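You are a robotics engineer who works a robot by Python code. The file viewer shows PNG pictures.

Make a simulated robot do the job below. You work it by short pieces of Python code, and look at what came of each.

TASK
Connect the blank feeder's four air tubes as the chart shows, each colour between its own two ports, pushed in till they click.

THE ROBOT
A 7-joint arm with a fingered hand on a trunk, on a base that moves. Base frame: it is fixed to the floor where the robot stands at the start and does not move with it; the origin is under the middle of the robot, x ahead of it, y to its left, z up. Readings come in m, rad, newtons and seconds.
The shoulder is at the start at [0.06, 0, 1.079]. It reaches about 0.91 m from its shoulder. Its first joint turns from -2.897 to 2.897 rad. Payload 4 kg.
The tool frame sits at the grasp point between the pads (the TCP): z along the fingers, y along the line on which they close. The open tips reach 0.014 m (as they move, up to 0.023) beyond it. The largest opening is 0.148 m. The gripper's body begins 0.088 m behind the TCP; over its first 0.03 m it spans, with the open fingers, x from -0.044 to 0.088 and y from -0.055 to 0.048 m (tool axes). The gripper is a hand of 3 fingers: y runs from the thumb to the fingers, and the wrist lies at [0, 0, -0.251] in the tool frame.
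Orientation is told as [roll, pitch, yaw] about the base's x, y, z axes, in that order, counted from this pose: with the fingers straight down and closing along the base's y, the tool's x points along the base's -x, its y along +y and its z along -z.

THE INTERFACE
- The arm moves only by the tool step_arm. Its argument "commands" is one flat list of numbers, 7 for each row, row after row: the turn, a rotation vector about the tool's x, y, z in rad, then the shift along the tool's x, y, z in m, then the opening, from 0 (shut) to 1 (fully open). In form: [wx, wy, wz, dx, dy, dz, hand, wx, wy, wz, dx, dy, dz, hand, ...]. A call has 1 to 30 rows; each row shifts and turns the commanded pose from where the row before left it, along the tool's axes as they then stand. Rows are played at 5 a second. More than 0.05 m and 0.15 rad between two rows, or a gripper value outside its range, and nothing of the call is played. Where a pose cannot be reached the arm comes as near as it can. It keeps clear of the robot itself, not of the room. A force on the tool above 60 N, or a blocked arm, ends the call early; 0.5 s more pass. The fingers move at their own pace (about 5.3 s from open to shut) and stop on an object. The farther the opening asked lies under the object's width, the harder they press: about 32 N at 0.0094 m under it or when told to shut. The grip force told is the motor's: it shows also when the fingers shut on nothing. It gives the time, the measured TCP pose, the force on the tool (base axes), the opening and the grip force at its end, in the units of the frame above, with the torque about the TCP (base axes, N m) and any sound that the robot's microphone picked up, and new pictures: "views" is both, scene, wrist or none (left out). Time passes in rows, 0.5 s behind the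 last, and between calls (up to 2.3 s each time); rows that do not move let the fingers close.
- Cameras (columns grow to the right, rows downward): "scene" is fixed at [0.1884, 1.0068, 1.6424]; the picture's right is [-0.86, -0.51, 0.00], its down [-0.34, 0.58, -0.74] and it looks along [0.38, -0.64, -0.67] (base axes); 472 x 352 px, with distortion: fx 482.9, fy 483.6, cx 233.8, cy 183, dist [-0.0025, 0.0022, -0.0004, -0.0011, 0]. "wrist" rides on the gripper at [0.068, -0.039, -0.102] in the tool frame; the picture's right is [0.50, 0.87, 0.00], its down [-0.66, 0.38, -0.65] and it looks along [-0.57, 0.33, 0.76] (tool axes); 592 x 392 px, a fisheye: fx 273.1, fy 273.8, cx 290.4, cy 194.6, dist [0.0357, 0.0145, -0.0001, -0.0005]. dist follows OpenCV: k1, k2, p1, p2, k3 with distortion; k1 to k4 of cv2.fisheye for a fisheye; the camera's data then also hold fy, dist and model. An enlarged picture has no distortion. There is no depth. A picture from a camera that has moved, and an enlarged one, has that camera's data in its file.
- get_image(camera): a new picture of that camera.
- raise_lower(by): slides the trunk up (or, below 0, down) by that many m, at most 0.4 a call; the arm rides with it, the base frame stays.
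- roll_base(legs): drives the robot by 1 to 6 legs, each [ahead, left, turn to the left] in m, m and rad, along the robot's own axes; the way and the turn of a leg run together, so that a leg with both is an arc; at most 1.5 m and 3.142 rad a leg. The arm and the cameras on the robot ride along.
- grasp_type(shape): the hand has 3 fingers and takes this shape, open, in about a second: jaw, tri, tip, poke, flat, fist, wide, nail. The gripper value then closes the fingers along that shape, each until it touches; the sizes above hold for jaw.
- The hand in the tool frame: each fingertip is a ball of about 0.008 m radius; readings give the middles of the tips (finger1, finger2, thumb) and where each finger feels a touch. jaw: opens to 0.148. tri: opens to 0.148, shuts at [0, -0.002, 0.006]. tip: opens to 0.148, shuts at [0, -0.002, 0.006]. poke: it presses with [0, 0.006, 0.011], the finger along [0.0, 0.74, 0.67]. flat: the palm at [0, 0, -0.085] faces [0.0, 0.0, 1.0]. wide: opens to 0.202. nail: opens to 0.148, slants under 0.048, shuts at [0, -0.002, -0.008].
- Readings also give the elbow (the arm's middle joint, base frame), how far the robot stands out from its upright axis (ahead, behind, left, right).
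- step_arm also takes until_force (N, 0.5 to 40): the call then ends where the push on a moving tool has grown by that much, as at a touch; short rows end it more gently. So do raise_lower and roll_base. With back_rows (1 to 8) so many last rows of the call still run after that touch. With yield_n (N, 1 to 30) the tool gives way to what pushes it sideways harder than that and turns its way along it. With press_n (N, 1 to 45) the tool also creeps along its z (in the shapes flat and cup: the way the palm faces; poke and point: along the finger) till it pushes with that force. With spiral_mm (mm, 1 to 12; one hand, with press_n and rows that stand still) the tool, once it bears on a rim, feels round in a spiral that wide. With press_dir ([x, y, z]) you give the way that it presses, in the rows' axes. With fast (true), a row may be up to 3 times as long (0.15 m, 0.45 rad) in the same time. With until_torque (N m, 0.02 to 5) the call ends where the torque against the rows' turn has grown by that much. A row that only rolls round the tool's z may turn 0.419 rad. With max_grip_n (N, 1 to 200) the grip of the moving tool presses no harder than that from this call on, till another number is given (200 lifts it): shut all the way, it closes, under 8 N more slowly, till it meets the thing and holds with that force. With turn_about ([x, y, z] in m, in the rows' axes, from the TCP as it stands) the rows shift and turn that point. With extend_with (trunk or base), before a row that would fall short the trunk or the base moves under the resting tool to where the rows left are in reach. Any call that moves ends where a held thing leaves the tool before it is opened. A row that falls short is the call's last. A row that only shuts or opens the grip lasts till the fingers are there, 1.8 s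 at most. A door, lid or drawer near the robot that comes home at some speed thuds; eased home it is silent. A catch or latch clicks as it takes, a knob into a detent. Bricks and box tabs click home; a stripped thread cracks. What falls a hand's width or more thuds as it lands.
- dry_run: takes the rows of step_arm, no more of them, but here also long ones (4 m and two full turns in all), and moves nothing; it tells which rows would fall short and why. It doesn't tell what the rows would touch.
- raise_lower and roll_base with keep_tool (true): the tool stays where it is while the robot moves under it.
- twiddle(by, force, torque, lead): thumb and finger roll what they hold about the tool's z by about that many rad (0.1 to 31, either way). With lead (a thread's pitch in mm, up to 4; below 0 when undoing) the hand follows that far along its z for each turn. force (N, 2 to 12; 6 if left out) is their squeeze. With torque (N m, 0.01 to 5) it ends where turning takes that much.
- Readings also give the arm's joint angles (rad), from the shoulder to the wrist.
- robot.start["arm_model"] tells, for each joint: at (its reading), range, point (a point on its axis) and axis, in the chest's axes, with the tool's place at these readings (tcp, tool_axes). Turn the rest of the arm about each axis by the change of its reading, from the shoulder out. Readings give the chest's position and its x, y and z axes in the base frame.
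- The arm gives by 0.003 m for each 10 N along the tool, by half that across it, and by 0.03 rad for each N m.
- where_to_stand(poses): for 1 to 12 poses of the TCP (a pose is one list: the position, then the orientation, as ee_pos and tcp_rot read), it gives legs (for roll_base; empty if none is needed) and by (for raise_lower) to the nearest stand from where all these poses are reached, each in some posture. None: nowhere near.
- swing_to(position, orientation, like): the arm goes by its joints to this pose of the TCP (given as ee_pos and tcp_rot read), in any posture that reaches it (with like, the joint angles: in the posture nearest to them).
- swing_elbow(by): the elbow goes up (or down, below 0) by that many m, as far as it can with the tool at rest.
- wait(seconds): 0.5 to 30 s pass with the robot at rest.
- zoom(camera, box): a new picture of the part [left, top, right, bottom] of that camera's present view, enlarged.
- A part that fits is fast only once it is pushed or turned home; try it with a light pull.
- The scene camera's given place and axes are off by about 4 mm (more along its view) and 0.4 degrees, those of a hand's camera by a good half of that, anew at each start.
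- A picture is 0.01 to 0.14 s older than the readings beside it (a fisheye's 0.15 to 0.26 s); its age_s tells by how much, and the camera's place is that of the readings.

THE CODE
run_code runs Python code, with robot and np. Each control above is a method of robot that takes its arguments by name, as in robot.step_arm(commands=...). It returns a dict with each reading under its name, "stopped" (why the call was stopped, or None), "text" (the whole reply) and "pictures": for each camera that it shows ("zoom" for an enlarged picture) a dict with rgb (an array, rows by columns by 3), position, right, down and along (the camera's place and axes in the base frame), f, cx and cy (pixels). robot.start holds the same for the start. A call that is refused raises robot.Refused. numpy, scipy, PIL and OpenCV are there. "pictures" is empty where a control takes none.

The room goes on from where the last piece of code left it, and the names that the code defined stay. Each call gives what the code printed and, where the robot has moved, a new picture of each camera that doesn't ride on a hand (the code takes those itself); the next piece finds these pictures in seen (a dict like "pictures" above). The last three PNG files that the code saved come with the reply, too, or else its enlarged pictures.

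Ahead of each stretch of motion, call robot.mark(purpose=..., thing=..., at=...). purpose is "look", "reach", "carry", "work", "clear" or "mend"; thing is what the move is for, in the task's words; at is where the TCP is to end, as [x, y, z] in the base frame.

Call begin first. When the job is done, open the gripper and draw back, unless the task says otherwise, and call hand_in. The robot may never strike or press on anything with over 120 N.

Request:
begin()

```text
The code runs in /workdir/runs/start0.
t: 0.0
ee_pos: [0.3442, -0.0869, 1.1348]
tcp_rot: [0.0, -0.001, -0.001]
wrist_force: [0.1, 0.4, 0.1]
moment: [-0.02, 0.0, -0.03]
grip_width: 0.148
finger_force: 0.1
shape: jaw
fingertips: [[0.0716, 0.0407, 0.0055], [-0.0719, 0.0407, 0.0062], [0.0001, -0.0814, 0.0051]]
joint angles: [-0.284, -0.218, -0.489, 1.967, -0.105, 1.37, -1.744]
elbow: [0.0242, -0.0304, 1.4143]
trunk travel left (down, up): [-0.514, 0.076]
robot x, y, heading: [0.0026, -0.0013, -0.0]
stands out: [0.426, 0.285, 0.338, 0.261]
chest position: [-0.0007, -0.0002, 1.0795]
chest axes: [[1.0, 0.0, 0.0], [0.0, 1.0, 0.0], [0.0, 0.0, 1.0]]
at 0 s; pictures: scene
```

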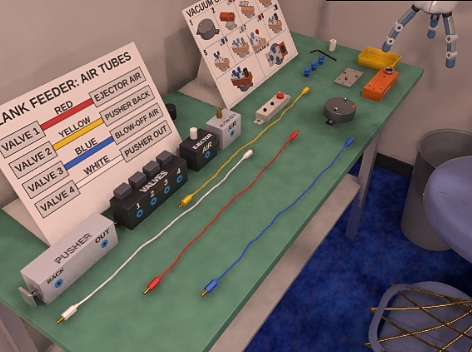

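```python
import json
from PIL import Image
print({k:v for k,v in robot.start.items() if k not in ('pictures','text')})
r=robot.zoom(camera='scene',box=[0,30,200,230]); Image.fromarray(r['pictures']['zoom']['rgb']).save('a.png')
print(r['text'])
r=robot.zoom(camera='scene',box=[90,90,250,230]); Image.fromarray(r['pictures']['zoom']['rgb']).save('b.png')
r=robot.get_image(camera='wrist'); Image.fromarray(r['pictures']['wrist']['rgb']).save('c.png')
print({k:v for k,v in r['pictures']['wrist'].items() if k!='rgb'})
```

```text
{'stopped': None, 't': 0.0, 'ee_pos': [0.3442, -0.0869, 1.1348], 'tcp_rot': [0.0, -0.001, -0.001], 'wrist_force': [0.1, 0.4, 0.1], 'moment': [-0.02, 0.0, -0.03], 'grip_width': 0.148, 'finger_force': 0.1, 'shape': 'jaw', 'fingertips': [[0.0716, 0.0407, 0.0055], [-0.0719, 0.0407, 0.0062], [0.0001, -0.0814, 0.0051]], 'joint angles': [-0.284, -0.218, -0.489, 1.967, -0.105, 1.37, -1.744], 'elbow': [0.0242, -0.0304, 1.4143], 'trunk travel left (down, up)': [-0.514, 0.076], 'robot x, y, heading': [0.0026, -0.0013, -0.0], 'stands out': [0.426, 0.285, 0.338, 0.261], 'chest position': [-0.0007, -0.0002, 1.0795], 'chest axes': [[1.0, 0.0, 0.0], [0.0, 1.0, 0.0], [0.0, 0.0, 1.0]], 'arm_model': {'at': [-0.28519, -0.21834, -0.48939, 1.96629, -0.10402, 1.36991, -1.74411], 'range': [[-2.86234, 2.86234], [-1.46608, 2.05949], [-2.56563, 2.56563], [0.03491, 2.56563], [-2.86234, 2.86234], [-2.00713, 2.00713], [-3.00197, 3.00197]], 'point': [[0.06, 0.0, -0.1617], [0.06, 0.0, 0.0002], [0.039, -0.0062, 0.0988], [0.0251, -0.0282, 0.3358], [0.1315, -0.0507, 0.3507], [0.3437, -0.0878, 0.3068], [0.3437, -0.0878, 0.2368]], 'axis': [[0.0, 0.0, -1.0], [-0.2814, 0.9596, 0.0], [-0.2078, -0.061, 0.9763], [0.192, 0.9761, 0.1018], [0.9652, -0.169, -0.1997], [0.1725, 0.985, 0.0], [-0.0001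, 0.0001, -1.0]], 'slides': [False, False, False, False, False, False, False], 'tcp': [0.3437, -0.0878, 0.0561], 'tool_axes': [[-1.0, 0.0, 0.0001], [0.0, 1.0, 0.0001], [-0.0001, 0.0001, -1.0]]}}
1.76 times; it has an f, cx and cy of its own
{'position': array([ 0.2763, -0.1267,  1.2364]), 'right': array([-5.00e-01,  8.66e-01,  6.00e-04]), 'down': array([0.6558, 0.3783, 0.6533]), 'along': array([ 0.5655,  0.327 , -0.7571]), 'f': 273.1, 'cx': 290.4, 'cy': 194.6, 'fy': 273.8, 'dist': array([ 0.0357,  0.0145, -0.0001, -0.0005]), 'model': 'fisheye', 'age_s': 0.238}
at 0 s; pictures: a.png, b.png, c.png
```

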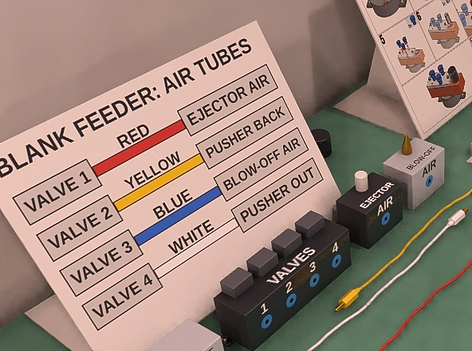

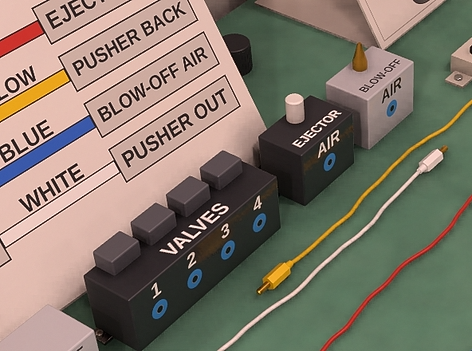

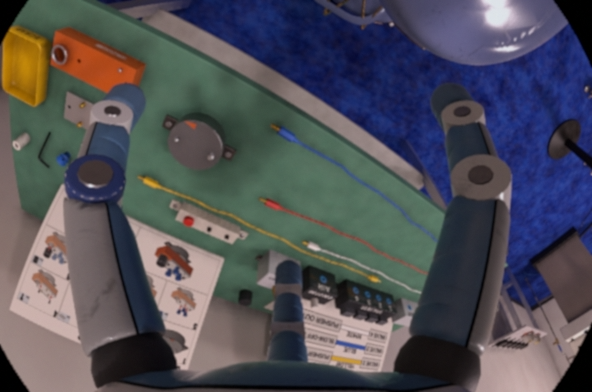

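```python
import cv2
def Z(cam,box,name=None):
    r=robot.zoom(camera=cam,box=box); p=r['pictures']['zoom']
    if name: Image.fromarray(p['rgb']).save(name)
    return p
def info(p): return {k:(np.round(v,4).tolist() if isinstance(v,np.ndarray) else v) for k,v in p.items() if k!='rgb'}
z1=Z('scene',[10,205,140,335],'a.png'); print(info(z1),z1['rgb'].shape)
z2=Z('scene',[125,250,235,330],'b.png'); print(info(z2))
z3=Z('scene',[230,70,370,175],'c.png'); print(info(z3))
print(info(robot.start['pictures']['scene']))
```

```text
{'position': [0.1884, 1.0068, 1.6424], 'right': [-0.8595, -0.5112, 0.0], 'down': [-0.3426, 0.576, -0.7422], 'along': [0.3794, -0.6379, -0.6702], 'f': 1304.5, 'cx': 664.3, 'cy': -59.3, 'age_s': 0.047} (351, 472, 3)
{'position': [0.1884, 1.0068, 1.6424], 'right': [-0.8595, -0.5112, 0.0], 'down': [-0.3426, 0.576, -0.7422], 'along': [0.3794, -0.6379, -0.6702], 'f': 2071.9, 'cx': 466.6, 'cy': -283.3, 'age_s': 0.047}
{'position': [0.1884, 1.0068, 1.6424], 'right': [-0.8595, -0.5112, 0.0], 'down': [-0.3426, 0.576, -0.7422], 'along': [0.3794, -0.6379, -0.6702], 'f': 1614.4, 'cx': 14.4, 'cy': 377.3, 'age_s': 0.047}
{'position': [0.1884, 1.0068, 1.6424], 'right': [-0.8595, -0.5112, 0.0], 'down': [-0.3426, 0.576, -0.7422], 'along': [0.3794, -0.6379, -0.6702], 'f': 482.9, 'cx': 233.8, 'cy': 183.0, 'fy': 483.6, 'dist': [-0.0025, 0.0022, -0.0004, -0.0011, 0.0], 'model': 'radial', 'age_s': 0.047}
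at 0 s; pictures: a.png, b.png, c.png
```

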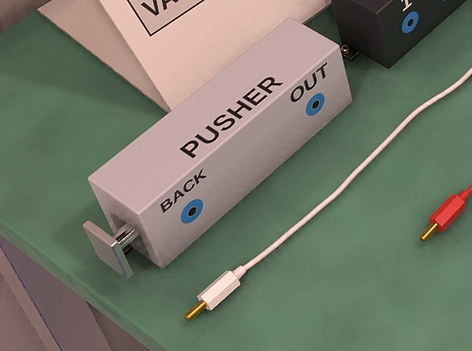

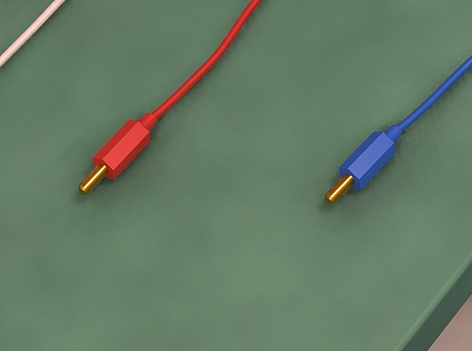

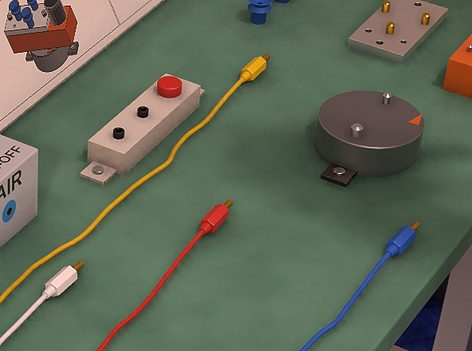

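```python
w1=Z('wrist',[125,100,325,235],'a.png'); print(info(w1),w1['rgb'].shape)
w2=Z('wrist',[245,200,425,330],'b.png'); print(info(w2))
z4=Z('scene',[95,135,235,240],'c.png'); print(info(z4))
```

```text
{'position': [0.2763, -0.1267, 1.2364], 'right': [-0.5, 0.866, 0.0006], 'down': [0.6558, 0.3783, 0.6533], 'along': [0.5655, 0.327, -0.7571], 'f': 704.9, 'cx': 498.8, 'cy': 379.3, 'age_s': 0.238} (592, 592, 3)
{'position': [0.2763, -0.1267, 1.2364], 'right': [-0.5, 0.866, 0.0006], 'down': [0.6558, 0.3783, 0.6533], 'along': [0.5655, 0.327, -0.7571], 'f': 781.7, 'cx': 141.4, 'cy': 62.1, 'age_s': 0.238}
{'position': [0.1884, 1.0068, 1.6424], 'right': [-0.8595, -0.5112, 0.0], 'down': [-0.3426, 0.576, -0.7422], 'along': [0.3794, -0.6379, -0.6702], 'f': 1615.6, 'cx': 465.8, 'cy': 160.3, 'age_s': 0.047}
at 0 s; pictures: a.png, b.png, c.png
```

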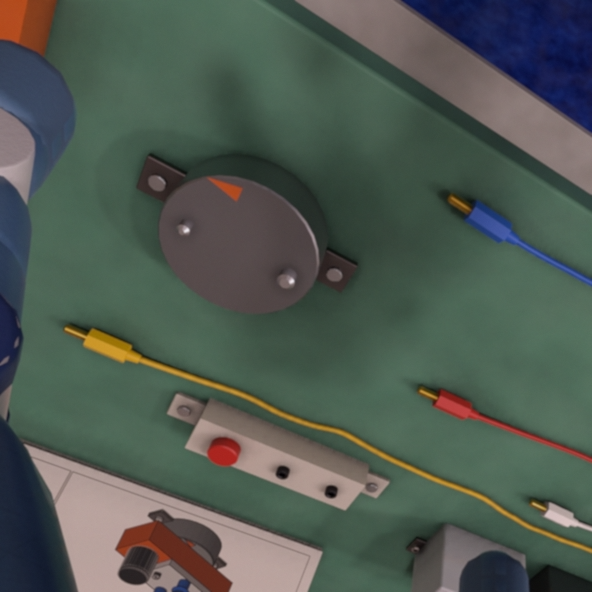

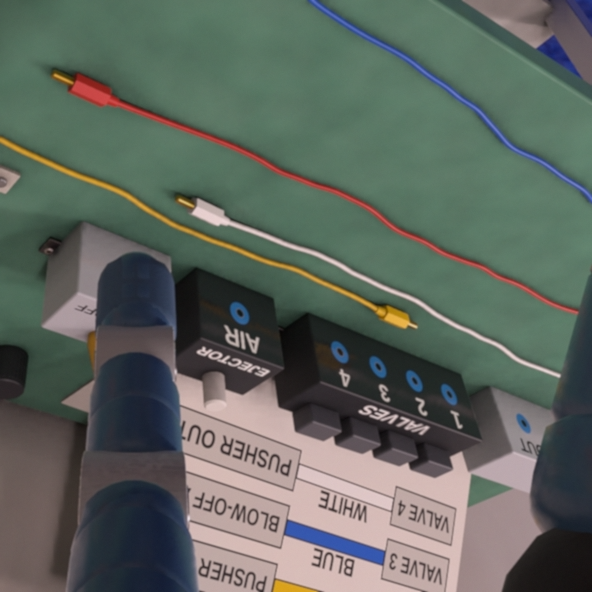

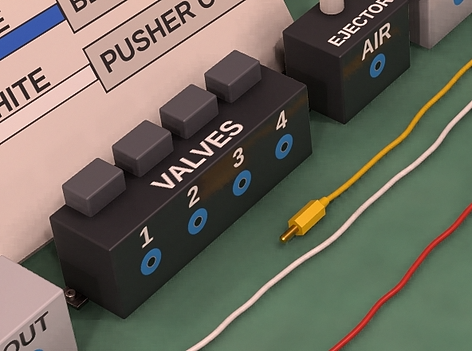

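```python
def ray(p,u,v):
    if p.get('model')=='fisheye':
        K=np.array([[p['f'],0,p['cx']],[0,p['fy'],p['cy']],[0,0,1]])
        x,y=cv2.fisheye.undistortPoints(np.array([[[u,v]]],float),K,np.array(p['dist'],float))[0,0]
    elif p.get('model')=='radial':
        K=np.array([[p['f'],0,p['cx']],[0,p['fy'],p['cy']],[0,0,1]])
        x,y=cv2.undistortPoints(np.array([[[u,v]]],float),K,np.array(p['dist'],float))[0,0]
    else:
        x=(u-p['cx'])/p['f']; y=(v-p['cy'])/p['f']
    d=x*np.array(p['right'])+y*np.array(p['down'])+np.array(p['along'])
    return np.array(p['position'],float),d/np.linalg.norm(d)
def tri(*obs):
    A=np.zeros((3,3));b=np.zeros(3);R=[]
    for p,u,v in obs:
        o,d=ray(p,u,v);M=np.eye(3)-np.outer(d,d);A+=M;b+=M@o;R.append((o,M))
    X=np.linalg.solve(A,b)
    return X,[float(np.linalg.norm(M@(X-o))) for o,M in R]
def onz(p,u,v,z):
    o,d=ray(p,u,v);return o+d*(z-o[2])/d[2]
def proj(p,X):
    d=np.array(X)-p['position'];c=np.array([d@p['right'],d@p['down'],d@p['along']])
    if p.get('model')=='fisheye':
        K=np.array([[p['f'],0,p['cx']],[0,p['fy'],p['cy']],[0,0,1]])
        return cv2.fisheye.distortPoints(np.array([[c[:2]/c[2]]]),K,np.array(p['dist'],float))[0,0]
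    return np.array([p['cx']+p['f']*c[0]/c[2],p['cy']+p.get('fy',p['f'])*c[1]/c[2]])
np.set_printoptions(precision=4,suppress=True)
for n,a,b in [('V1',(z4,151,261),(w2,449,394)),('V2',(z4,197.5,221),(w2,415,380)),('V3',(z4,242,182.5),(w2,378,366)),('V4',(z4,284,146),(w2,340,351)),('EJ',(z4,377.5,66),(w2,239.5,313)),('OUT',(z1,315,104),(w2,523,423)),
 ('Yl',(z4,309,216),(w2,394,317)),('Yr',(z3,254,68),(w1,108,345)),('Rr',(z3,215,218),(w1,453,404)),('Br',(z3,401,241),(w1,489,222)),('Wr',(z3,61,281),(w2,208,212)),
 ('screw',(z3,339,171),(w1,334,274)),('screw2',(z3,98,171),(w1,371,487))]:
    print(n,*tri(a,b))
```

```text
V1 [0.7451 0.4756 0.8867] [0.00198692334911883, 0.001986923349118649]
V2 [0.7418 0.4303 0.8865] [0.0016292072965704036, 0.0016292072965701995]
V3 [0.7391 0.3842 0.8864] [0.0017494554210835212, 0.001749455421083407]
V4 [0.7361 0.3386 0.8864] [0.0015471790834636287, 0.001547179083463972]
EJ [0.7293 0.2286 0.8863] [0.002068839279586076, 0.002068839279586064]
OUT [0.7522 0.5809 0.8867] [0.002193298602929711, 0.0021932986029296504]
Yl [0.6948 0.3703 0.8651] [0.0021975199764477107, 0.002197519976447903]
Yr [ 0.6565 -0.2071  0.8653] [0.0007513206782530209, 0.0007513206782531938]
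Rr [0.5893 0.0171 0.8642] [0.0013557454991533113, 0.0013557454991534182]
Br [ 0.4501 -0.0315  0.8635] [0.0019859885939231907, 0.0019859885939230598]
Wr [0.6562 0.1516 0.8644] [0.0014617960218723635, 0.0014617960218724418]
screw [ 0.5291 -0.0969  0.8637] [0.0017079785160718705, 0.0017079785160720748]
screw2 [0.7046 0.0031 0.8616] [0.0019889670332161125, 0.0019889670332162543]
at 0 s; pictures: none, as the robot has not moved
```

```python
S0=robot.start['pictures']['scene']
def topdown(pics,z=0.860,x0=0.25,x1=1.0,y0=-0.45,y1=0.95,s=800):
    H=int((x1-x0)*s);W=int((y1-y0)*s)
    X,Y=np.meshgrid(x1-np.arange(H)/s,y1-np.arange(W)/s,indexing='ij')
    P=np.stack([X,Y,np.full_like(X,z)],-1);out=np.zeros((H,W,3),np.uint8)
    for p in pics:
        d=P-p['position'];a=d@p['along']
        u=(p['cx']+p['f']*(d@p['right'])/a).astype('f4');v=(p['cy']+p.get('fy',p['f'])*(d@p['down'])/a).astype('f4')
        im=cv2.remap(p['rgb'],u,v,cv2.INTER_LINEAR);h,w=p['rgb'].shape[:2]
        m=(u>=0)&(v>=0)&(u<w-1)&(v<h-1)&(a>0);out[m]=im[m]
    for x in np.arange(np.ceil(x0*10)/10,x1,0.1):
        r=int((x1-x)*s);out[r,::4]=255;cv2.putText(out,'%.1f'%x,(2,r-2),0,0.4,(255,255,0))
    for y in np.arange(np.ceil(y0*10)/10,y1,0.1):
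        c=min(W-1,int((y1-y)*s));out[::4,c]=255;cv2.putText(out,'%.1f'%y,(c+2,12),0,0.4,(255,255,0))
    return out
def mosaic():
    ps=[robot.get_image(camera='scene')['pictures']['scene']]
    for l in (0,110,220,312):
        for t in (50,145,232):
            ps.append(Z('scene',[l,t,l+160,t+120]))
    return ps
M0=mosaic()
Image.fromarray(topdown(M0)).save('a.png')
for n,p,pts in [('Wl',z1,[(187,317),(204,303),(234,277),(246,266)]),('Rl',z2,[(82,190),(105,168),(140,130),(157,115)]),('Bl',z2,[(330,199),(351,177),(384,141),(402,127)]),('Yl',z4,[(283,239),(296,227),(320,206),(330,198)])]:
    P=np.array([onz(p,*q,0.8645) for q in pts]);print(n,P,np.linalg.norm(P-P[0],axis=1))
print('BACK',onz(z1,191,211,0.8865),'OUT',onz(z1,315,104,0.8865))
zz=Z('scene',[135,270,175,300],'b.png')
zz=Z('scene',[125,190,175,228],'c.png')
```

```text
Wl [[0.7119 0.7564 0.8645]
 [0.7099 0.7427 0.8645]
 [0.7072 0.7172 0.8645]
 [0.7064 0.7063 0.8645]] [0.     0.0138 0.0395 0.0503]
Rl [[0.6152 0.6257 0.8645]
 [0.6137 0.611  0.8645]
 [0.6129 0.5862 0.8645]
 [0.6114 0.5754 0.8645]] [0.     0.0147 0.0395 0.0504]
Bl [[0.5172 0.573  0.8645]
 [0.5156 0.5584 0.8645]
 [0.5134 0.5342 0.8645]
 [0.5105 0.5233 0.8645]] [0.     0.0147 0.039  0.0501]
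Yl [[0.6949 0.3989 0.8645]
 [0.6941 0.3848 0.8645]
 [0.6918 0.3591 0.8645]
 [0.6904 0.3489 0.8645]] [0.     0.0141 0.0399 0.0502]
BACK [0.7574 0.7012 0.8865] OUT [0.7497 0.5819 0.8865]
at 0 s; pictures: a.png, b.png, c.png
```

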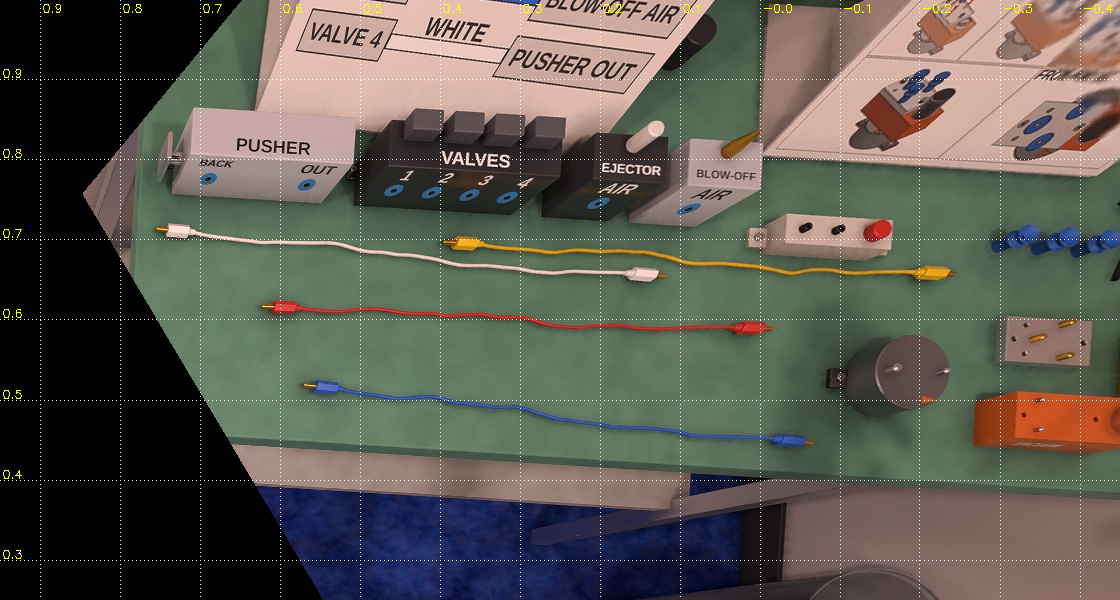

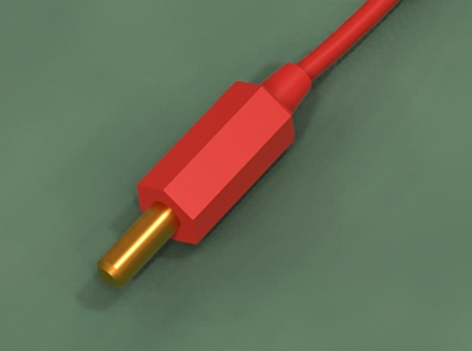

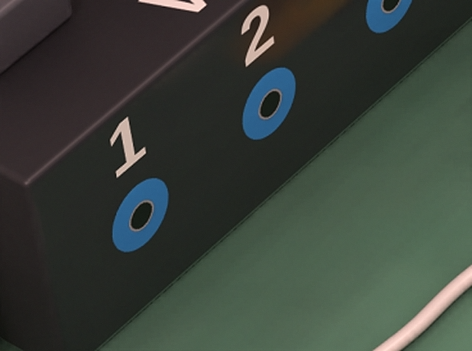

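```python
za=Z('scene',[300,110,472,352],'a.png'); print(info(za),za['rgb'].shape)
wa=Z('wrist',[300,0,592,200],'b.png'); print(info(wa))
zh=Z('scene',[372,0,472,75],'c.png'); print(info(zh))
for n,q in [('bin bottom',(425,245)),('thing top',(420,286)),('thing left',(369,335)),('base',(424,195))]:
    print(n,[onz(S0,*q,z) for z in (0,0.2,0.4)])
```

```text
{'position': [0.1884, 1.0068, 1.6424], 'right': [-0.8595, -0.5112, 0.0], 'down': [-0.3426, 0.576, -0.7422], 'along': [0.3794, -0.6379, -0.6702], 'f': 699.7, 'cx': 115.6, 'cy': 105.6, 'age_s': 0.047} (351, 472, 3)
{'position': [0.2763, -0.1267, 1.2364], 'right': [-0.5, 0.866, 0.0006], 'down': [0.6558, 0.3783, 0.6533], 'along': [0.5655, 0.327, -0.7571], 'f': 272.1, 'cx': 8.3, 'cy': 583.4, 'age_s': 0.238}
{'position': [0.1884, 1.0068, 1.6424], 'right': [-0.8595, -0.5112, 0.0], 'down': [-0.3426, 0.576, -0.7422], 'along': [0.3794, -0.6379, -0.6702], 'f': 2263.0, 'cx': -647.6, 'cy': 856.5, 'age_s': 0.047}
bin bottom [array([ 0.1765, -0.6381,  0.    ]), array([ 0.178 , -0.4378,  0.2   ]), array([ 0.1794, -0.2375,  0.4   ])]
thing top [array([ 0.1373, -0.4055,  0.    ]), array([ 0.1435, -0.2336,  0.2   ]), array([ 0.1498, -0.0616,  0.4   ])]
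thing left [array([ 0.2437, -0.0835,  0.    ]), array([0.237 , 0.0493, 0.2   ]), array([0.2303, 0.182 , 0.4   ])]
base [array([ 0.2642, -0.9612,  0.    ]), array([ 0.2549, -0.7216,  0.2   ]), array([ 0.2457, -0.4819,  0.4   ])]
at 0 s; pictures: a.png, b.png, c.png
```

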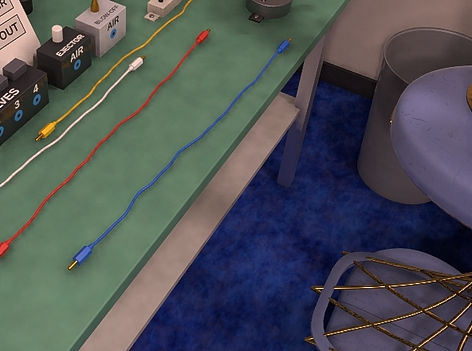

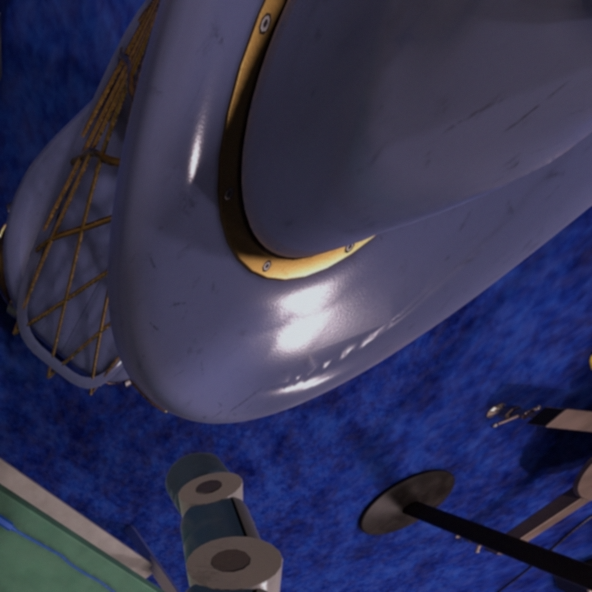

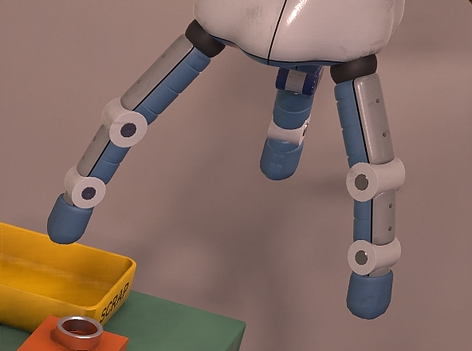

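```python
from scipy.spatial.transform import Rotation as Rot
print('stand',onz(wa,408,501,0), 'tool',onz(wa,490,412,0.03),onz(wa,470,548,0.03))
yawT=-np.arctan2(0.0229,0.3523); nT=np.array([np.cos(yawT),np.sin(yawT),0]); lT=np.array([-nT[1],nT[0],0])
def onplane(p,u,v,P,n):
    o,d=ray(p,u,v);return o+d*((P-o)@n)/(d@n)
V1s=onz(z4,151,261,0.8865)
for n,q in [('top-left',(108,250)),('top-right',(307,86)),('bot-left',(124,318)),('bot-right',(312,152))]:
    print(n,onplane(z4,*q,V1s,nT))
print('cap4 corner',tri((z4,260,63),(w2,341,430)),tri((z4,232,83),(w2,341,430)),tri((z4,260,63),(w2,310,414)))
Bs=onz(z1,191,211,0.8865)
for n,q in [('top-left',(138,213)),('top-right',(338,46)),('bot-left',(162,268)),('bot-right',(352,100))]:
    print(n,onplane(z1,*q,Bs,nT))
R0=np.diag([-1.,1,-1])
def rpy2R(r): return Rot.from_euler('xyz',r).as_matrix()@R0
def R2rpy(R): return Rot.from_matrix(R@R0.T).as_euler('xyz')
def Rz(a): return Rot.from_euler('z',a).as_matrix()
def handR(head,alpha,roll=0):
    c,s=np.cos(alpha),np.sin(alpha)
    R=np.array([[0,-1,0],[-s,0,-c],[c,0,-s]]).T
    return Rz(head)@R@Rz(roll)
al=np.radians(38)
poses=[([0.613,0.595,0.878],np.radians(87)),([0.709,0.725,0.878],np.radians(84)),([0.693,0.367,0.878],np.radians(80)),([0.74,0.70,0.90],yawT),([0.70,0.118,0.90],yawT),([0.656,0.156,0.878],np.radians(-93)),([0.45,-0.027,0.878],np.radians(-95)),([0.514,0.54,0.878],np.radians(85))]
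r=robot.where_to_stand(poses=[list(p)+R2rpy(handR(h,al)).tolist() for p,h in poses]);print(r['text'])
```

```text
stand [-0.2     1.7972  0.    ] tool [-0.4808  1.549   0.03  ] [-0.2519  2.3794  0.03  ]
top-left [0.7449 0.5089 0.9235]
top-right [0.7321 0.3107 0.9214]
bot-left [0.7449 0.5076 0.8594]
bot-right [0.7321 0.3114 0.8598]
cap4 corner (array([0.7515, 0.3353, 0.9506]), [0.00032636497608688205, 0.0003263649760869431]) (array([0.7659, 0.3509, 0.9399]), [0.00145900798658532, 0.0014590079865853438]) (array([0.7659, 0.3187, 0.9346]), [0.0007275311843474336, 0.0007275311843473927])
top-left [0.7596 0.7351 0.9225]
top-right [0.7475 0.5495 0.9221]
bot-left [0.7596 0.7355 0.8589]
bot-right [0.7475 0.5487 0.8595]
legs: [[0.15, 0.3, 0.0]]
by: 0.0
at 0 s; pictures: scene
```

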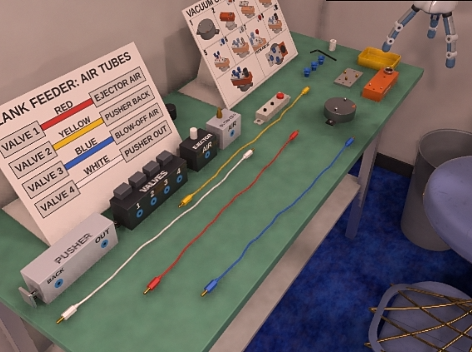

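```python
from scipy.optimize import minimize, least_squares
AM=robot.start['arm_model'];q0=np.array(AM['at']);QR=np.array(AM['range'])
def fk(q):
    R=np.eye(3);t=np.zeros(3);pts=[]
    for i in range(7):
        a=np.array(AM['axis'][i]);a=a/np.linalg.norm(a);p=np.array(AM['point'][i])
        pts.append(R@p+t)
        Ri=Rot.from_rotvec(a*(q[i]-q0[i])).as_matrix()
        t=t+R@(p-Ri@p);R=R@Ri
    return R@np.array(AM['tcp'])+t,R@np.array(AM['tool_axes']).T,np.array(pts)
def ik(p,R,chest,qi):
    mid=QR.mean(1);half=(QR[:,1]-QR[:,0])/2
    def f(q):
        P,Rr,_=fk(q)
        return np.r_[(P+chest-p)*100,Rot.from_matrix(Rr@R.T).as_rotvec()*30,0.05*((q-mid)/half)**3,0.01*(q-qi)]
    s=least_squares(f,np.clip(qi,QR[:,0]+1e-3,QR[:,1]-1e-3),bounds=(QR[:,0],QR[:,1]))
    return s.x,np.linalg.norm(s.fun[:6])
for ch in ([0.06,0.36,1.08],[0.1,0.33,1.08],[0.1,0.33,1.14]):
    print(ch);qq,_=ik(np.array([0.7,0.45,0.9]),handR(0,al),np.array(ch),q0)
    for p,h in poses+[([0.7,0.45,0.9],0),([0.66,0.23,0.9],0)]:
        q,e=ik(np.array(p),handR(h,al),np.array(ch),qq);print(p,round(h,2),np.round(q,2),round(e,3),np.round(fk(q)[2][3]+ch,2))
```

```text
[0.06, 0.36, 1.08]
[0.613, 0.595, 0.878] 1.52 [-0.36  0.87 -0.38  1.72 -1.68 -1.19 -2.46] 0.0 [0.39 0.45 1.27]
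[0.709, 0.725, 0.878] 1.47 [-0.59  1.18 -0.6   1.14 -1.47 -1.2  -2.01] 0.0 [0.4  0.52 1.18]
[0.693, 0.367, 0.878] 1.4 [ 0.14  1.05 -0.33  1.28 -1.93 -1.4  -2.34] 0.0 [0.42 0.3  1.22]
[0.74, 0.7, 0.9] -0.06 [-1.08  1.03 -0.62  1.4  -0.73  0.26 -1.53] 0.0 [0.28 0.62 1.23]
[0.7, 0.118, 0.9] -0.06 [-0.23  1.09 -1.07  1.89 -0.88 -1.06 -1.95] 0.0 [0.43 0.4  1.22]
[0.656, 0.156, 0.878] -1.62 [-0.46  1.14 -0.8   1.42 -0.26  0.84 -1.3 ] 0.0 [0.41 0.48 1.2 ]
[0.45, -0.027, 0.878] -1.66 [-0.31  1.06 -1.02  2.07 -0.43  0.12 -1.33] 0.0 [0.42 0.42 1.23]
[0.514, 0.54, 0.878] 1.48 [-0.15  0.67 -0.23  2.14 -1.71 -1.06 -2.74] 0.0 [0.36 0.39 1.32]
[0.7, 0.45, 0.9] 0 [-1.12  1.09 -1.15  2.09 -0.63 -0.64 -1.68] 0.0 [0.28 0.62 1.22]
[0.66, 0.23, 0.9] 0 [-0.57  1.07 -1.16  2.19 -0.76 -1.13 -2.  ] 0.0 [0.39 0.5  1.23]
[0.1, 0.33, 1.08]
[0.613, 0.595, 0.878] 1.52 [-0.54  0.84 -0.5   1.87 -1.55 -1.2  -2.53] 0.0 [0.4  0.45 1.28]
[0.709, 0.725, 0.878] 1.47 [-0.73  1.12 -0.65  1.32 -1.39 -1.18 -2.08] 0.0 [0.41 0.52 1.2 ]
[0.693, 0.367, 0.878] 1.4 [ 0.1   0.94 -0.3   1.54 -1.92 -1.31 -2.45] 0.0 [0.45 0.29 1.25]
[0.74, 0.7, 0.9] -0.06 [-1.21  1.03 -0.68  1.45 -0.66  0.3  -1.51] 0.0 [0.29 0.61 1.23]
[0.7, 0.118, 0.9] -0.06 [-0.35  1.07 -1.13  2.08 -0.82 -1.14 -2.01] 0.0 [0.46 0.4  1.23]
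[0.656, 0.156, 0.878] -1.62 [-0.62  1.1  -0.87  1.62 -0.21  0.78 -1.28] 0.0 [0.43 0.49 1.21]
[0.45, -0.027, 0.878] -1.66 [-0.44  1.07 -1.09  2.25 -0.38  0.02 -1.33] 0.0 [0.45 0.43 1.23]
[0.514, 0.54, 0.878] 1.48 [-0.55  0.7  -0.57  2.29 -1.51 -1.23 -2.82] 0.0 [0.37 0.44 1.32]
[0.7, 0.45, 0.9] 0 [-1.29  1.08 -1.18  2.2  -0.57 -0.61 -1.67] 0.0 [0.28 0.61 1.23]
[0.66, 0.23, 0.9] 0 [-0.7   1.07 -1.21  2.36 -0.7  -1.18 -2.04] 0.0 [0.41 0.5  1.23]
[0.1, 0.33, 1.14]
[0.613, 0.595, 0.878] 1.52 [-0.59  1.02 -0.56  1.83 -1.4  -1.28 -2.62] 0.0 [0.42 0.48 1.29]
[0.709, 0.725, 0.878] 1.47 [-0.72  1.25 -0.64  1.27 -1.29 -1.17 -2.15] 0.0 [0.42 0.53 1.22]
[0.693, 0.367, 0.878] 1.4 [ 0.11  1.07 -0.28  1.49 -1.87 -1.27 -2.53] 0.0 [0.47 0.28 1.27]
[0.74, 0.7, 0.9] -0.06 [-1.24  1.2  -0.74  1.42 -0.58  0.22 -1.45] 0.0 [0.29 0.63 1.24]
[0.7, 0.118, 0.9] -0.06 [-0.31  1.23 -1.05  2.05 -0.66 -1.19 -2.06] 0.0 [0.48 0.4  1.24]
[0.656, 0.156, 0.878] -1.62 [-0.59  1.23 -0.81  1.57 -0.2   0.72 -1.2 ] 0.0 [0.45 0.49 1.23]
[0.45, -0.027, 0.878] -1.66 [-0.4   1.24 -1.    2.21 -0.19 -0.06 -1.36] 0.0 [0.47 0.43 1.23]
[0.514, 0.54, 0.878] 1.48 [-0.65  0.97 -0.67  2.24 -1.33 -1.41 -2.93] 0.0 [0.41 0.49 1.31]
[0.7, 0.45, 0.9] 0 [-1.24  1.23 -1.07  2.17 -0.37 -0.67 -1.74] 0.0 [0.3  0.62 1.24]
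[0.66, 0.23, 0.9] 0 [-0.65  1.24 -1.08  2.32 -0.52 -1.25 -2.07] 0.0 [0.44 0.5  1.23]
at 0 s; pictures: none, as the robot has not moved
```

```python
robot.mark(purpose='reach',thing='red tube, left plug',at=[0.608,0.55,1.0])
r=robot.roll_base(legs=[[0.08,0.36,0]]);print(r['text'])
ch=np.array(r['chest position'])
Rg=handR(np.radians(86.5),al);pg=np.array([0.608,0.55,1.0])
q,e=ik(pg,Rg,ch,np.array([-0.2,0.8,-0.1,1.7,-1.7,-1.2,-2.4]));print(q,e)
r=robot.swing_to(position=pg.tolist(),orientation=R2rpy(Rg).tolist(),like=q.tolist());print(r['text'])
last=r
w=robot.get_image(camera='wrist')['pictures']['wrist'];Image.fromarray(w['rgb']).save('a.png')
```

```text
t: 2.9
ee_pos: [0.4243, 0.2729, 1.1333]
tcp_rot: [0.0, -0.001, -0.001]
wrist_force: [-0.1, -0.1, -0.7]
moment: [0.02, 0.0, -0.02]
grip_width: 0.148
finger_force: 0.2
shape: jaw
fingertips: [[0.0716, 0.0407, 0.0055], [-0.0719, 0.0407, 0.0062], [0.0001, -0.0814, 0.0051]]
joint angles: [-0.284, -0.218, -0.489, 1.967, -0.105, 1.37, -1.744]
elbow: [0.1059, 0.3353, 1.4156]
trunk travel left (down, up): [-0.514, 0.076]
robot x, y, heading: [0.0815, 0.3614, 0.001]
stands out: [0.426, 0.325, 0.337, 0.324]
chest position: [0.0802, 0.3601, 1.0785]
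chest axes: [[1.0, -0.0001, 0.0], [0.0001, 1.0, 0.0001], [0.0, -0.0001, 1.0]]
[-0.089   0.5208 -0.1334  1.8232 -2.0067 -1.1477 -2.2322] 2.69337200835985e-05
t: 6.2
ee_pos: [0.607, 0.5499, 1.0001]
tcp_rot: [-0.908, -0.002, 3.085]
wrist_force: [0.7, 0.2, -0.1]
moment: [0.01, -0.03, 0.03]
grip_width: 0.1481
finger_force: 0.0
shape: jaw
fingertips: [[0.0716, 0.0407, 0.0055], [-0.0719, 0.0407, 0.0062], [0.0001, -0.0814, 0.0051]]
joint angles: [-0.077, 0.52, -0.117, 1.824, -2.016, -1.143, -2.231]
elbow: [0.3362, 0.3718, 1.3529]
trunk travel left (down, up): [-0.514, 0.076]
robot x, y, heading: [0.0814, 0.3611, 0.001]
stands out: [0.617, 0.325, 0.338, 0.324]
chest position: [0.0804, 0.3601, 1.0785]
chest axes: [[1.0, 0.0, -0.0002], [0.0, 1.0, 0.0], [0.0002, 0.0, 1.0]]
at 6 s; pictures: scene, a.png
```

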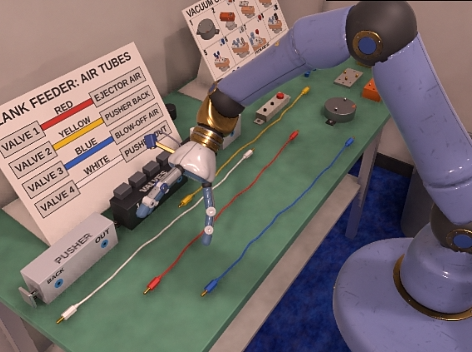

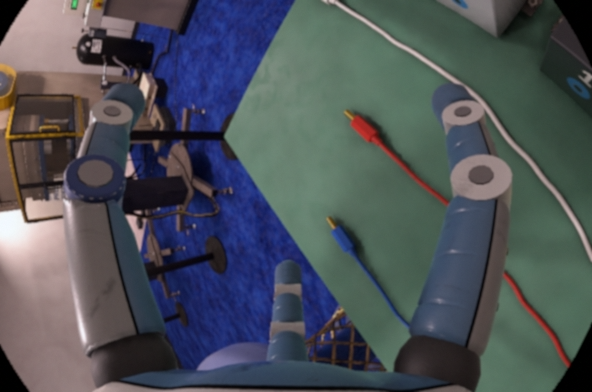

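```python
from scipy.spatial.transform import Slerp
from scipy.interpolate import PchipInterpolator
def pose(r=None):
    r=r or last; return np.array(r['ee_pos']),rpy2R(r['tcp_rot'])
def brief(r):
    print({k:r.get(k) for k in ('t','stopped','ee_pos','tcp_rot','wrist_force','moment','grip_width','finger_force','fingertips','joint angles')})
    std={'t','stopped','ee_pos','tcp_rot','wrist_force','moment','grip_width','finger_force','fingertips','joint angles','text','pictures','shape','elbow','trunk travel left (down, up)','robot x, y, heading','stands out','chest position','chest axes'}
    ex={k:v for k,v in r.items() if k not in std}
    if ex: print(ex)
G=1.0
def rows_for(wps,g=None,v=0.15,w=0.55,start=None,nmin=2):
    p0,Rs=start or pose()
    P=[p0]+[np.array(a,float) for a,_ in wps];RR=[Rs]+[b for _,b in wps]
    T=[0]
    for i in range(1,len(P)):
        T.append(T[-1]+max(np.linalg.norm(P[i]-P[i-1])/v,np.linalg.norm(Rot.from_matrix(RR[i-1].T@RR[i]).as_rotvec())/w,0.02))
    T=np.array(T);n=max(nmin,int(np.ceil(T[-1]*5*1.15)))
    sp=np.minimum(1,np.minimum(np.arange(1,n+1),np.arange(n,0,-1))/3.0);s=np.r_[0,np.cumsum(sp)];s=np.clip(s/s[-1]*T[-1],0,T[-1])
    PP=PchipInterpolator(T,np.array(P))(s);Rr=Slerp(T,Rot.from_matrix(RR))(s).as_matrix()
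    g=G if g is None else g
    return [np.r_[Rot.from_matrix(Rr[i].T@Rr[i+1]).as_rotvec(),Rr[i].T@(PP[i+1]-PP[i]),g] for i in range(n)]
def play(rows,**kw):
    global last,G
    for i in range(0,len(rows),30):
        last=robot.step_arm(commands=np.concatenate(rows[i:i+30]).tolist(),**kw);G=rows[i:i+30][-1][6]
        if last['stopped']: break
    brief(last);return last
def go(wps,g=None,v=0.15,w=0.55,hold=0,nmin=2,start=None,**kw):
    rows=rows_for(wps,g,v,w,start=start,nmin=nmin)
    rows+=[np.r_[np.zeros(6),rows[-1][6]]]*hold
    return play(rows,**kw)
def ZX(cam,X,half,name=None):
    full=robot.get_image(camera=cam)['pictures'][cam] if cam=='wrist' else S0
    u,v=proj(full,X);h,w=full['rgb'].shape[:2]
    hx=half*(1.341 if cam=='scene' else 1)
    p=Z(cam,[int(max(0,u-hx)),int(max(0,v-half)),int(min(w,u+hx)),int(min(h,v+half))],name)
    p['tcp']=pose();p['tips']=np.array(last['fingertips']);return p
wA1=ZX('wrist',[0.613,0.60,0.866],45);wA2=ZX('wrist',[0.514,0.546,0.866],45)
robot.mark(purpose='reach',thing='red tube, left plug',at=[0.612,0.585,0.92])
go([([0.612,0.585,0.92],Rg)],g=0.24,nmin=20)
wB=ZX('wrist',[0.613,0.60,0.89],110,'a.png');sB=ZX('scene',[0.612,0.56,0.92],45,'b.png')
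Image.fromarray(np.hstack([wA1['rgb'],wA2['rgb']])).save('c.png')
```

```text
{'t': 10.4, 'stopped': None, 'ee_pos': [0.6153, 0.5848, 0.9202], 'tcp_rot': [-0.905, 0.002, 3.079], 'wrist_force': [-0.2, -0.5, 0.3], 'moment': [-0.01, 0.0, -0.01], 'grip_width': 0.034, 'finger_force': 0.1, 'fingertips': [[0.0218, 0.0128, 0.006], [-0.0218, 0.0134, 0.0059], [-0.0002, -0.026, 0.0061]], 'joint angles': [-0.103, 0.691, -0.052, 1.826, -1.89, -1.005, -2.381]}
{"joints allow a turn about the tool's z of": [5.411, -0.698]}
at 10 s; pictures: scene, a.png, b.png, c.png
```

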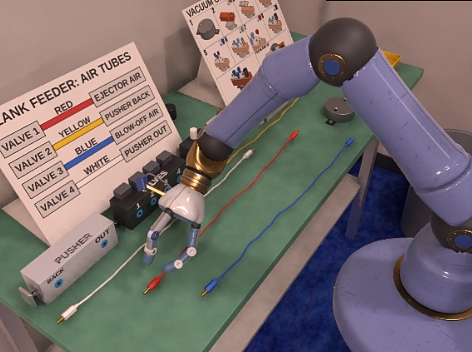

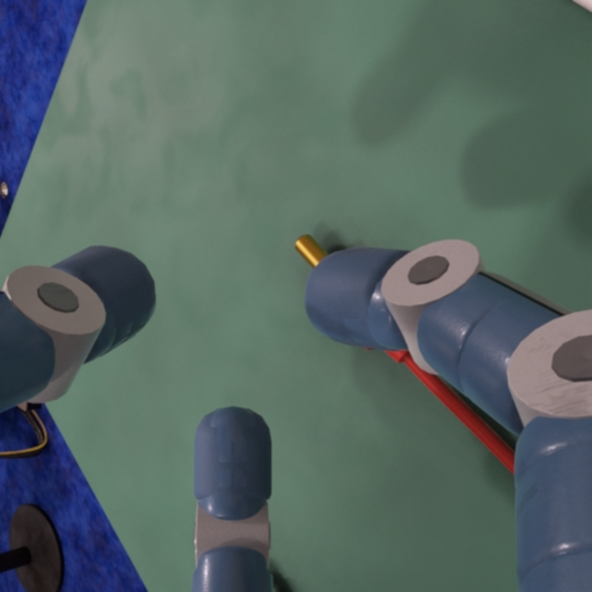

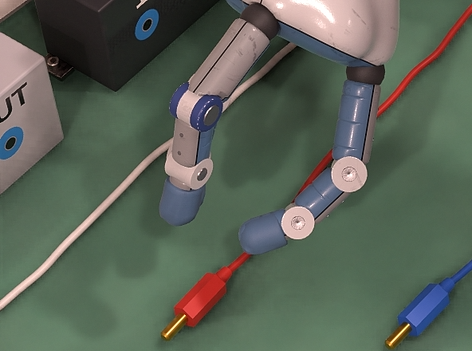

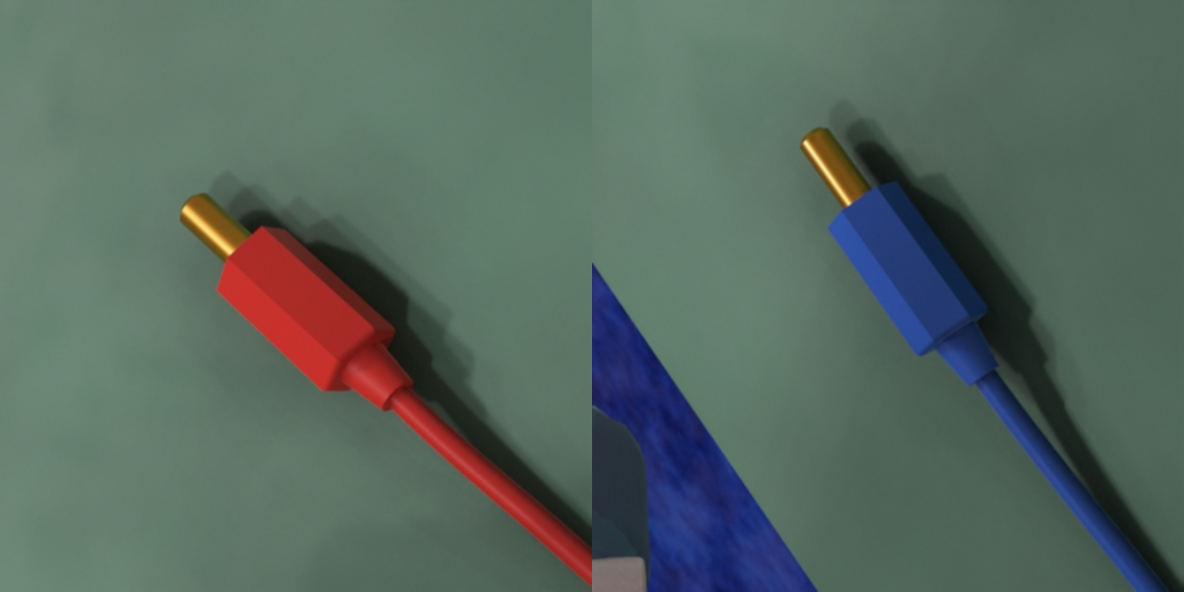

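```python
P,R=pose()
def tl(X,tc=None):
    P,R=tc or pose();return R.T@(np.array(X)-P)
for wd in (0.007,0.0085):
    print(wd,'thumb distal',tl(onplane(wB,429,270,P+R[:,0]*wd,R[:,0])),tl(onplane(sB,202,173,P-R[:,0]*wd,R[:,0])))
    print('  mid',tl(onplane(wB,583,358,P+R[:,0]*wd,R[:,0])),tl(onplane(sB,211,114,P-R[:,0]*wd,R[:,0])))
    print('  disc edge',[np.linalg.norm(onplane(wB,*q,P+R[:,0]*wd,R[:,0])-onplane(wB,429,270,P+R[:,0]*wd,R[:,0])) for q in [(479,258),(383,287),(445,239),(410,307)]])
    t2=R@np.array([-0.5,-0.866,0])
    for q in [(298,222),(348,174),(365,72)]:
        X=tl(onplane(sB,*q,P+t2*wd,t2));print('  f2',X@[-0.866,0.5,0],X[2])
for t in last['fingertips']: print(proj(wB,P+R@t),proj(sB,P+R@t), 0.008*wB['f']/np.linalg.norm(P+R@t-wB['position']))
# red plug top-face corners
for a,b in [((163,192),(259,226)),((185,211),(232,256)),((260,84),(364,329)),((281,101),(338,360))]:
    print(tri((zzr,*a),(wA1,*b)) if 'zzr' in globals() else onz(wA1,*b,0.872))
zzr=Z('scene',[135,270,175,300],'a.png')
for a,b in [((163,192),(259,226)),((185,211),(232,256)),((260,84),(364,329)),((281,101),(338,360)),((110,274),(193,206))]:
    print(tri((zzr,*a),(wA1,*b)))
print(tri((wB,303,242),(wA1,193,206)),tri((wB,303,242),(zzr,110,274)))
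```

```text
0.007 thumb distal [0.007  0.0692 0.0867] [-0.007  -0.0286 -0.0189]
  mid [0.007  0.1448 0.0876] [-0.007 -0.046 -0.047]
  disc edge [np.float64(0.06081228171070993), np.float64(0.042821599463135566), np.float64(0.0484325000140118), np.float64(0.04095000078352072)]
  f2 0.04403509051987972 -0.014929410369680622
  f2 0.05537422637730777 -0.04619786143046557
  f2 0.04053978708790434 -0.0941367665894646
0.0085 thumb distal [0.0085 0.0664 0.082 ] [-0.0085 -0.0312 -0.0193]
  mid [0.0085 0.1402 0.0829] [-0.0085 -0.0486 -0.0473]
  disc edge [np.float64(0.05930562624261247), np.float64(0.04176067237457912), np.float64(0.04723255998665232), np.float64(0.03993544351213617)]
  f2 0.04393810000148808 -0.015127073443370364
  f2 0.0552587886892589 -0.046344655158475606
  f2 0.04044848293364357 -0.09420557050169184
[353.4055 290.43  ] [176.7502 202.1749] 39.228982601213204
[244.6996 430.0382] [244.6512 241.9047] 33.713654772175964
[127.9907 288.8243] [169.8224 214.9357] 39.3139383050945
[0.6234 0.6089 0.872 ]
[0.6174 0.6097 0.872 ]
[0.6221 0.5849 0.872 ]
[0.6163 0.5851 0.872 ]
(array([0.6196, 0.6103, 0.8656]), [0.003021347600076266, 0.0030213476000762896])
(array([0.6138, 0.6113, 0.8656]), [0.002700541030395977, 0.002700541030396105])
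(array([0.6185, 0.5853, 0.8665]), [0.0029956040154636935, 0.0029956040154638713])
(array([0.613 , 0.5859, 0.8664]), [0.002498122679074438, 0.0024981226790744167])
(array([0.6164, 0.6252, 0.8631]), [0.00080210920430172, 0.0008021092043017017])
(array([0.6125, 0.6371, 0.8444]), [0.00039644665113122956, 0.00039644665113132015]) (array([0.618 , 0.625 , 0.8615]), [0.0017522482928603077, 0.00175224829286032])
at 10 s; pictures: a.png
```

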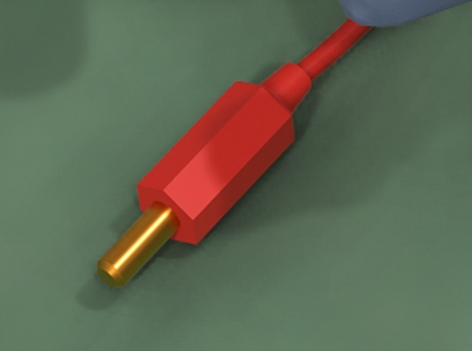

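```python
def crop(p,box,s=4,grid=20,gam=1.0):
    l,t,r_,b=box;im=p['rgb'][t:b,l:r_]
    im=cv2.resize(im,None,fx=s,fy=s,interpolation=cv2.INTER_CUBIC).copy()
    if gam!=1: im=(255*(im/255.)**gam).astype(np.uint8)
    for u in range(-(-l//grid)*grid,r_,grid):
        x=int((u-l+0.5)*s);im[::8,x]=255;cv2.putText(im,str(u),(x+2,12),0,0.4,(255,255,0))
    for v in range(-(-t//grid)*grid,b,grid):
        y=int((v-t+0.5)*s);im[y,::8]=255;cv2.putText(im,str(v),(2,y-2),0,0.4,(255,255,0))
    return im
Image.fromarray(crop(zzr,[80,50,330,300])).save('a.png')
Image.fromarray(crop(wA1,[170,180,420,430])).save('b.png')
```

```text
at 10 s; pictures: a.png, b.png
```

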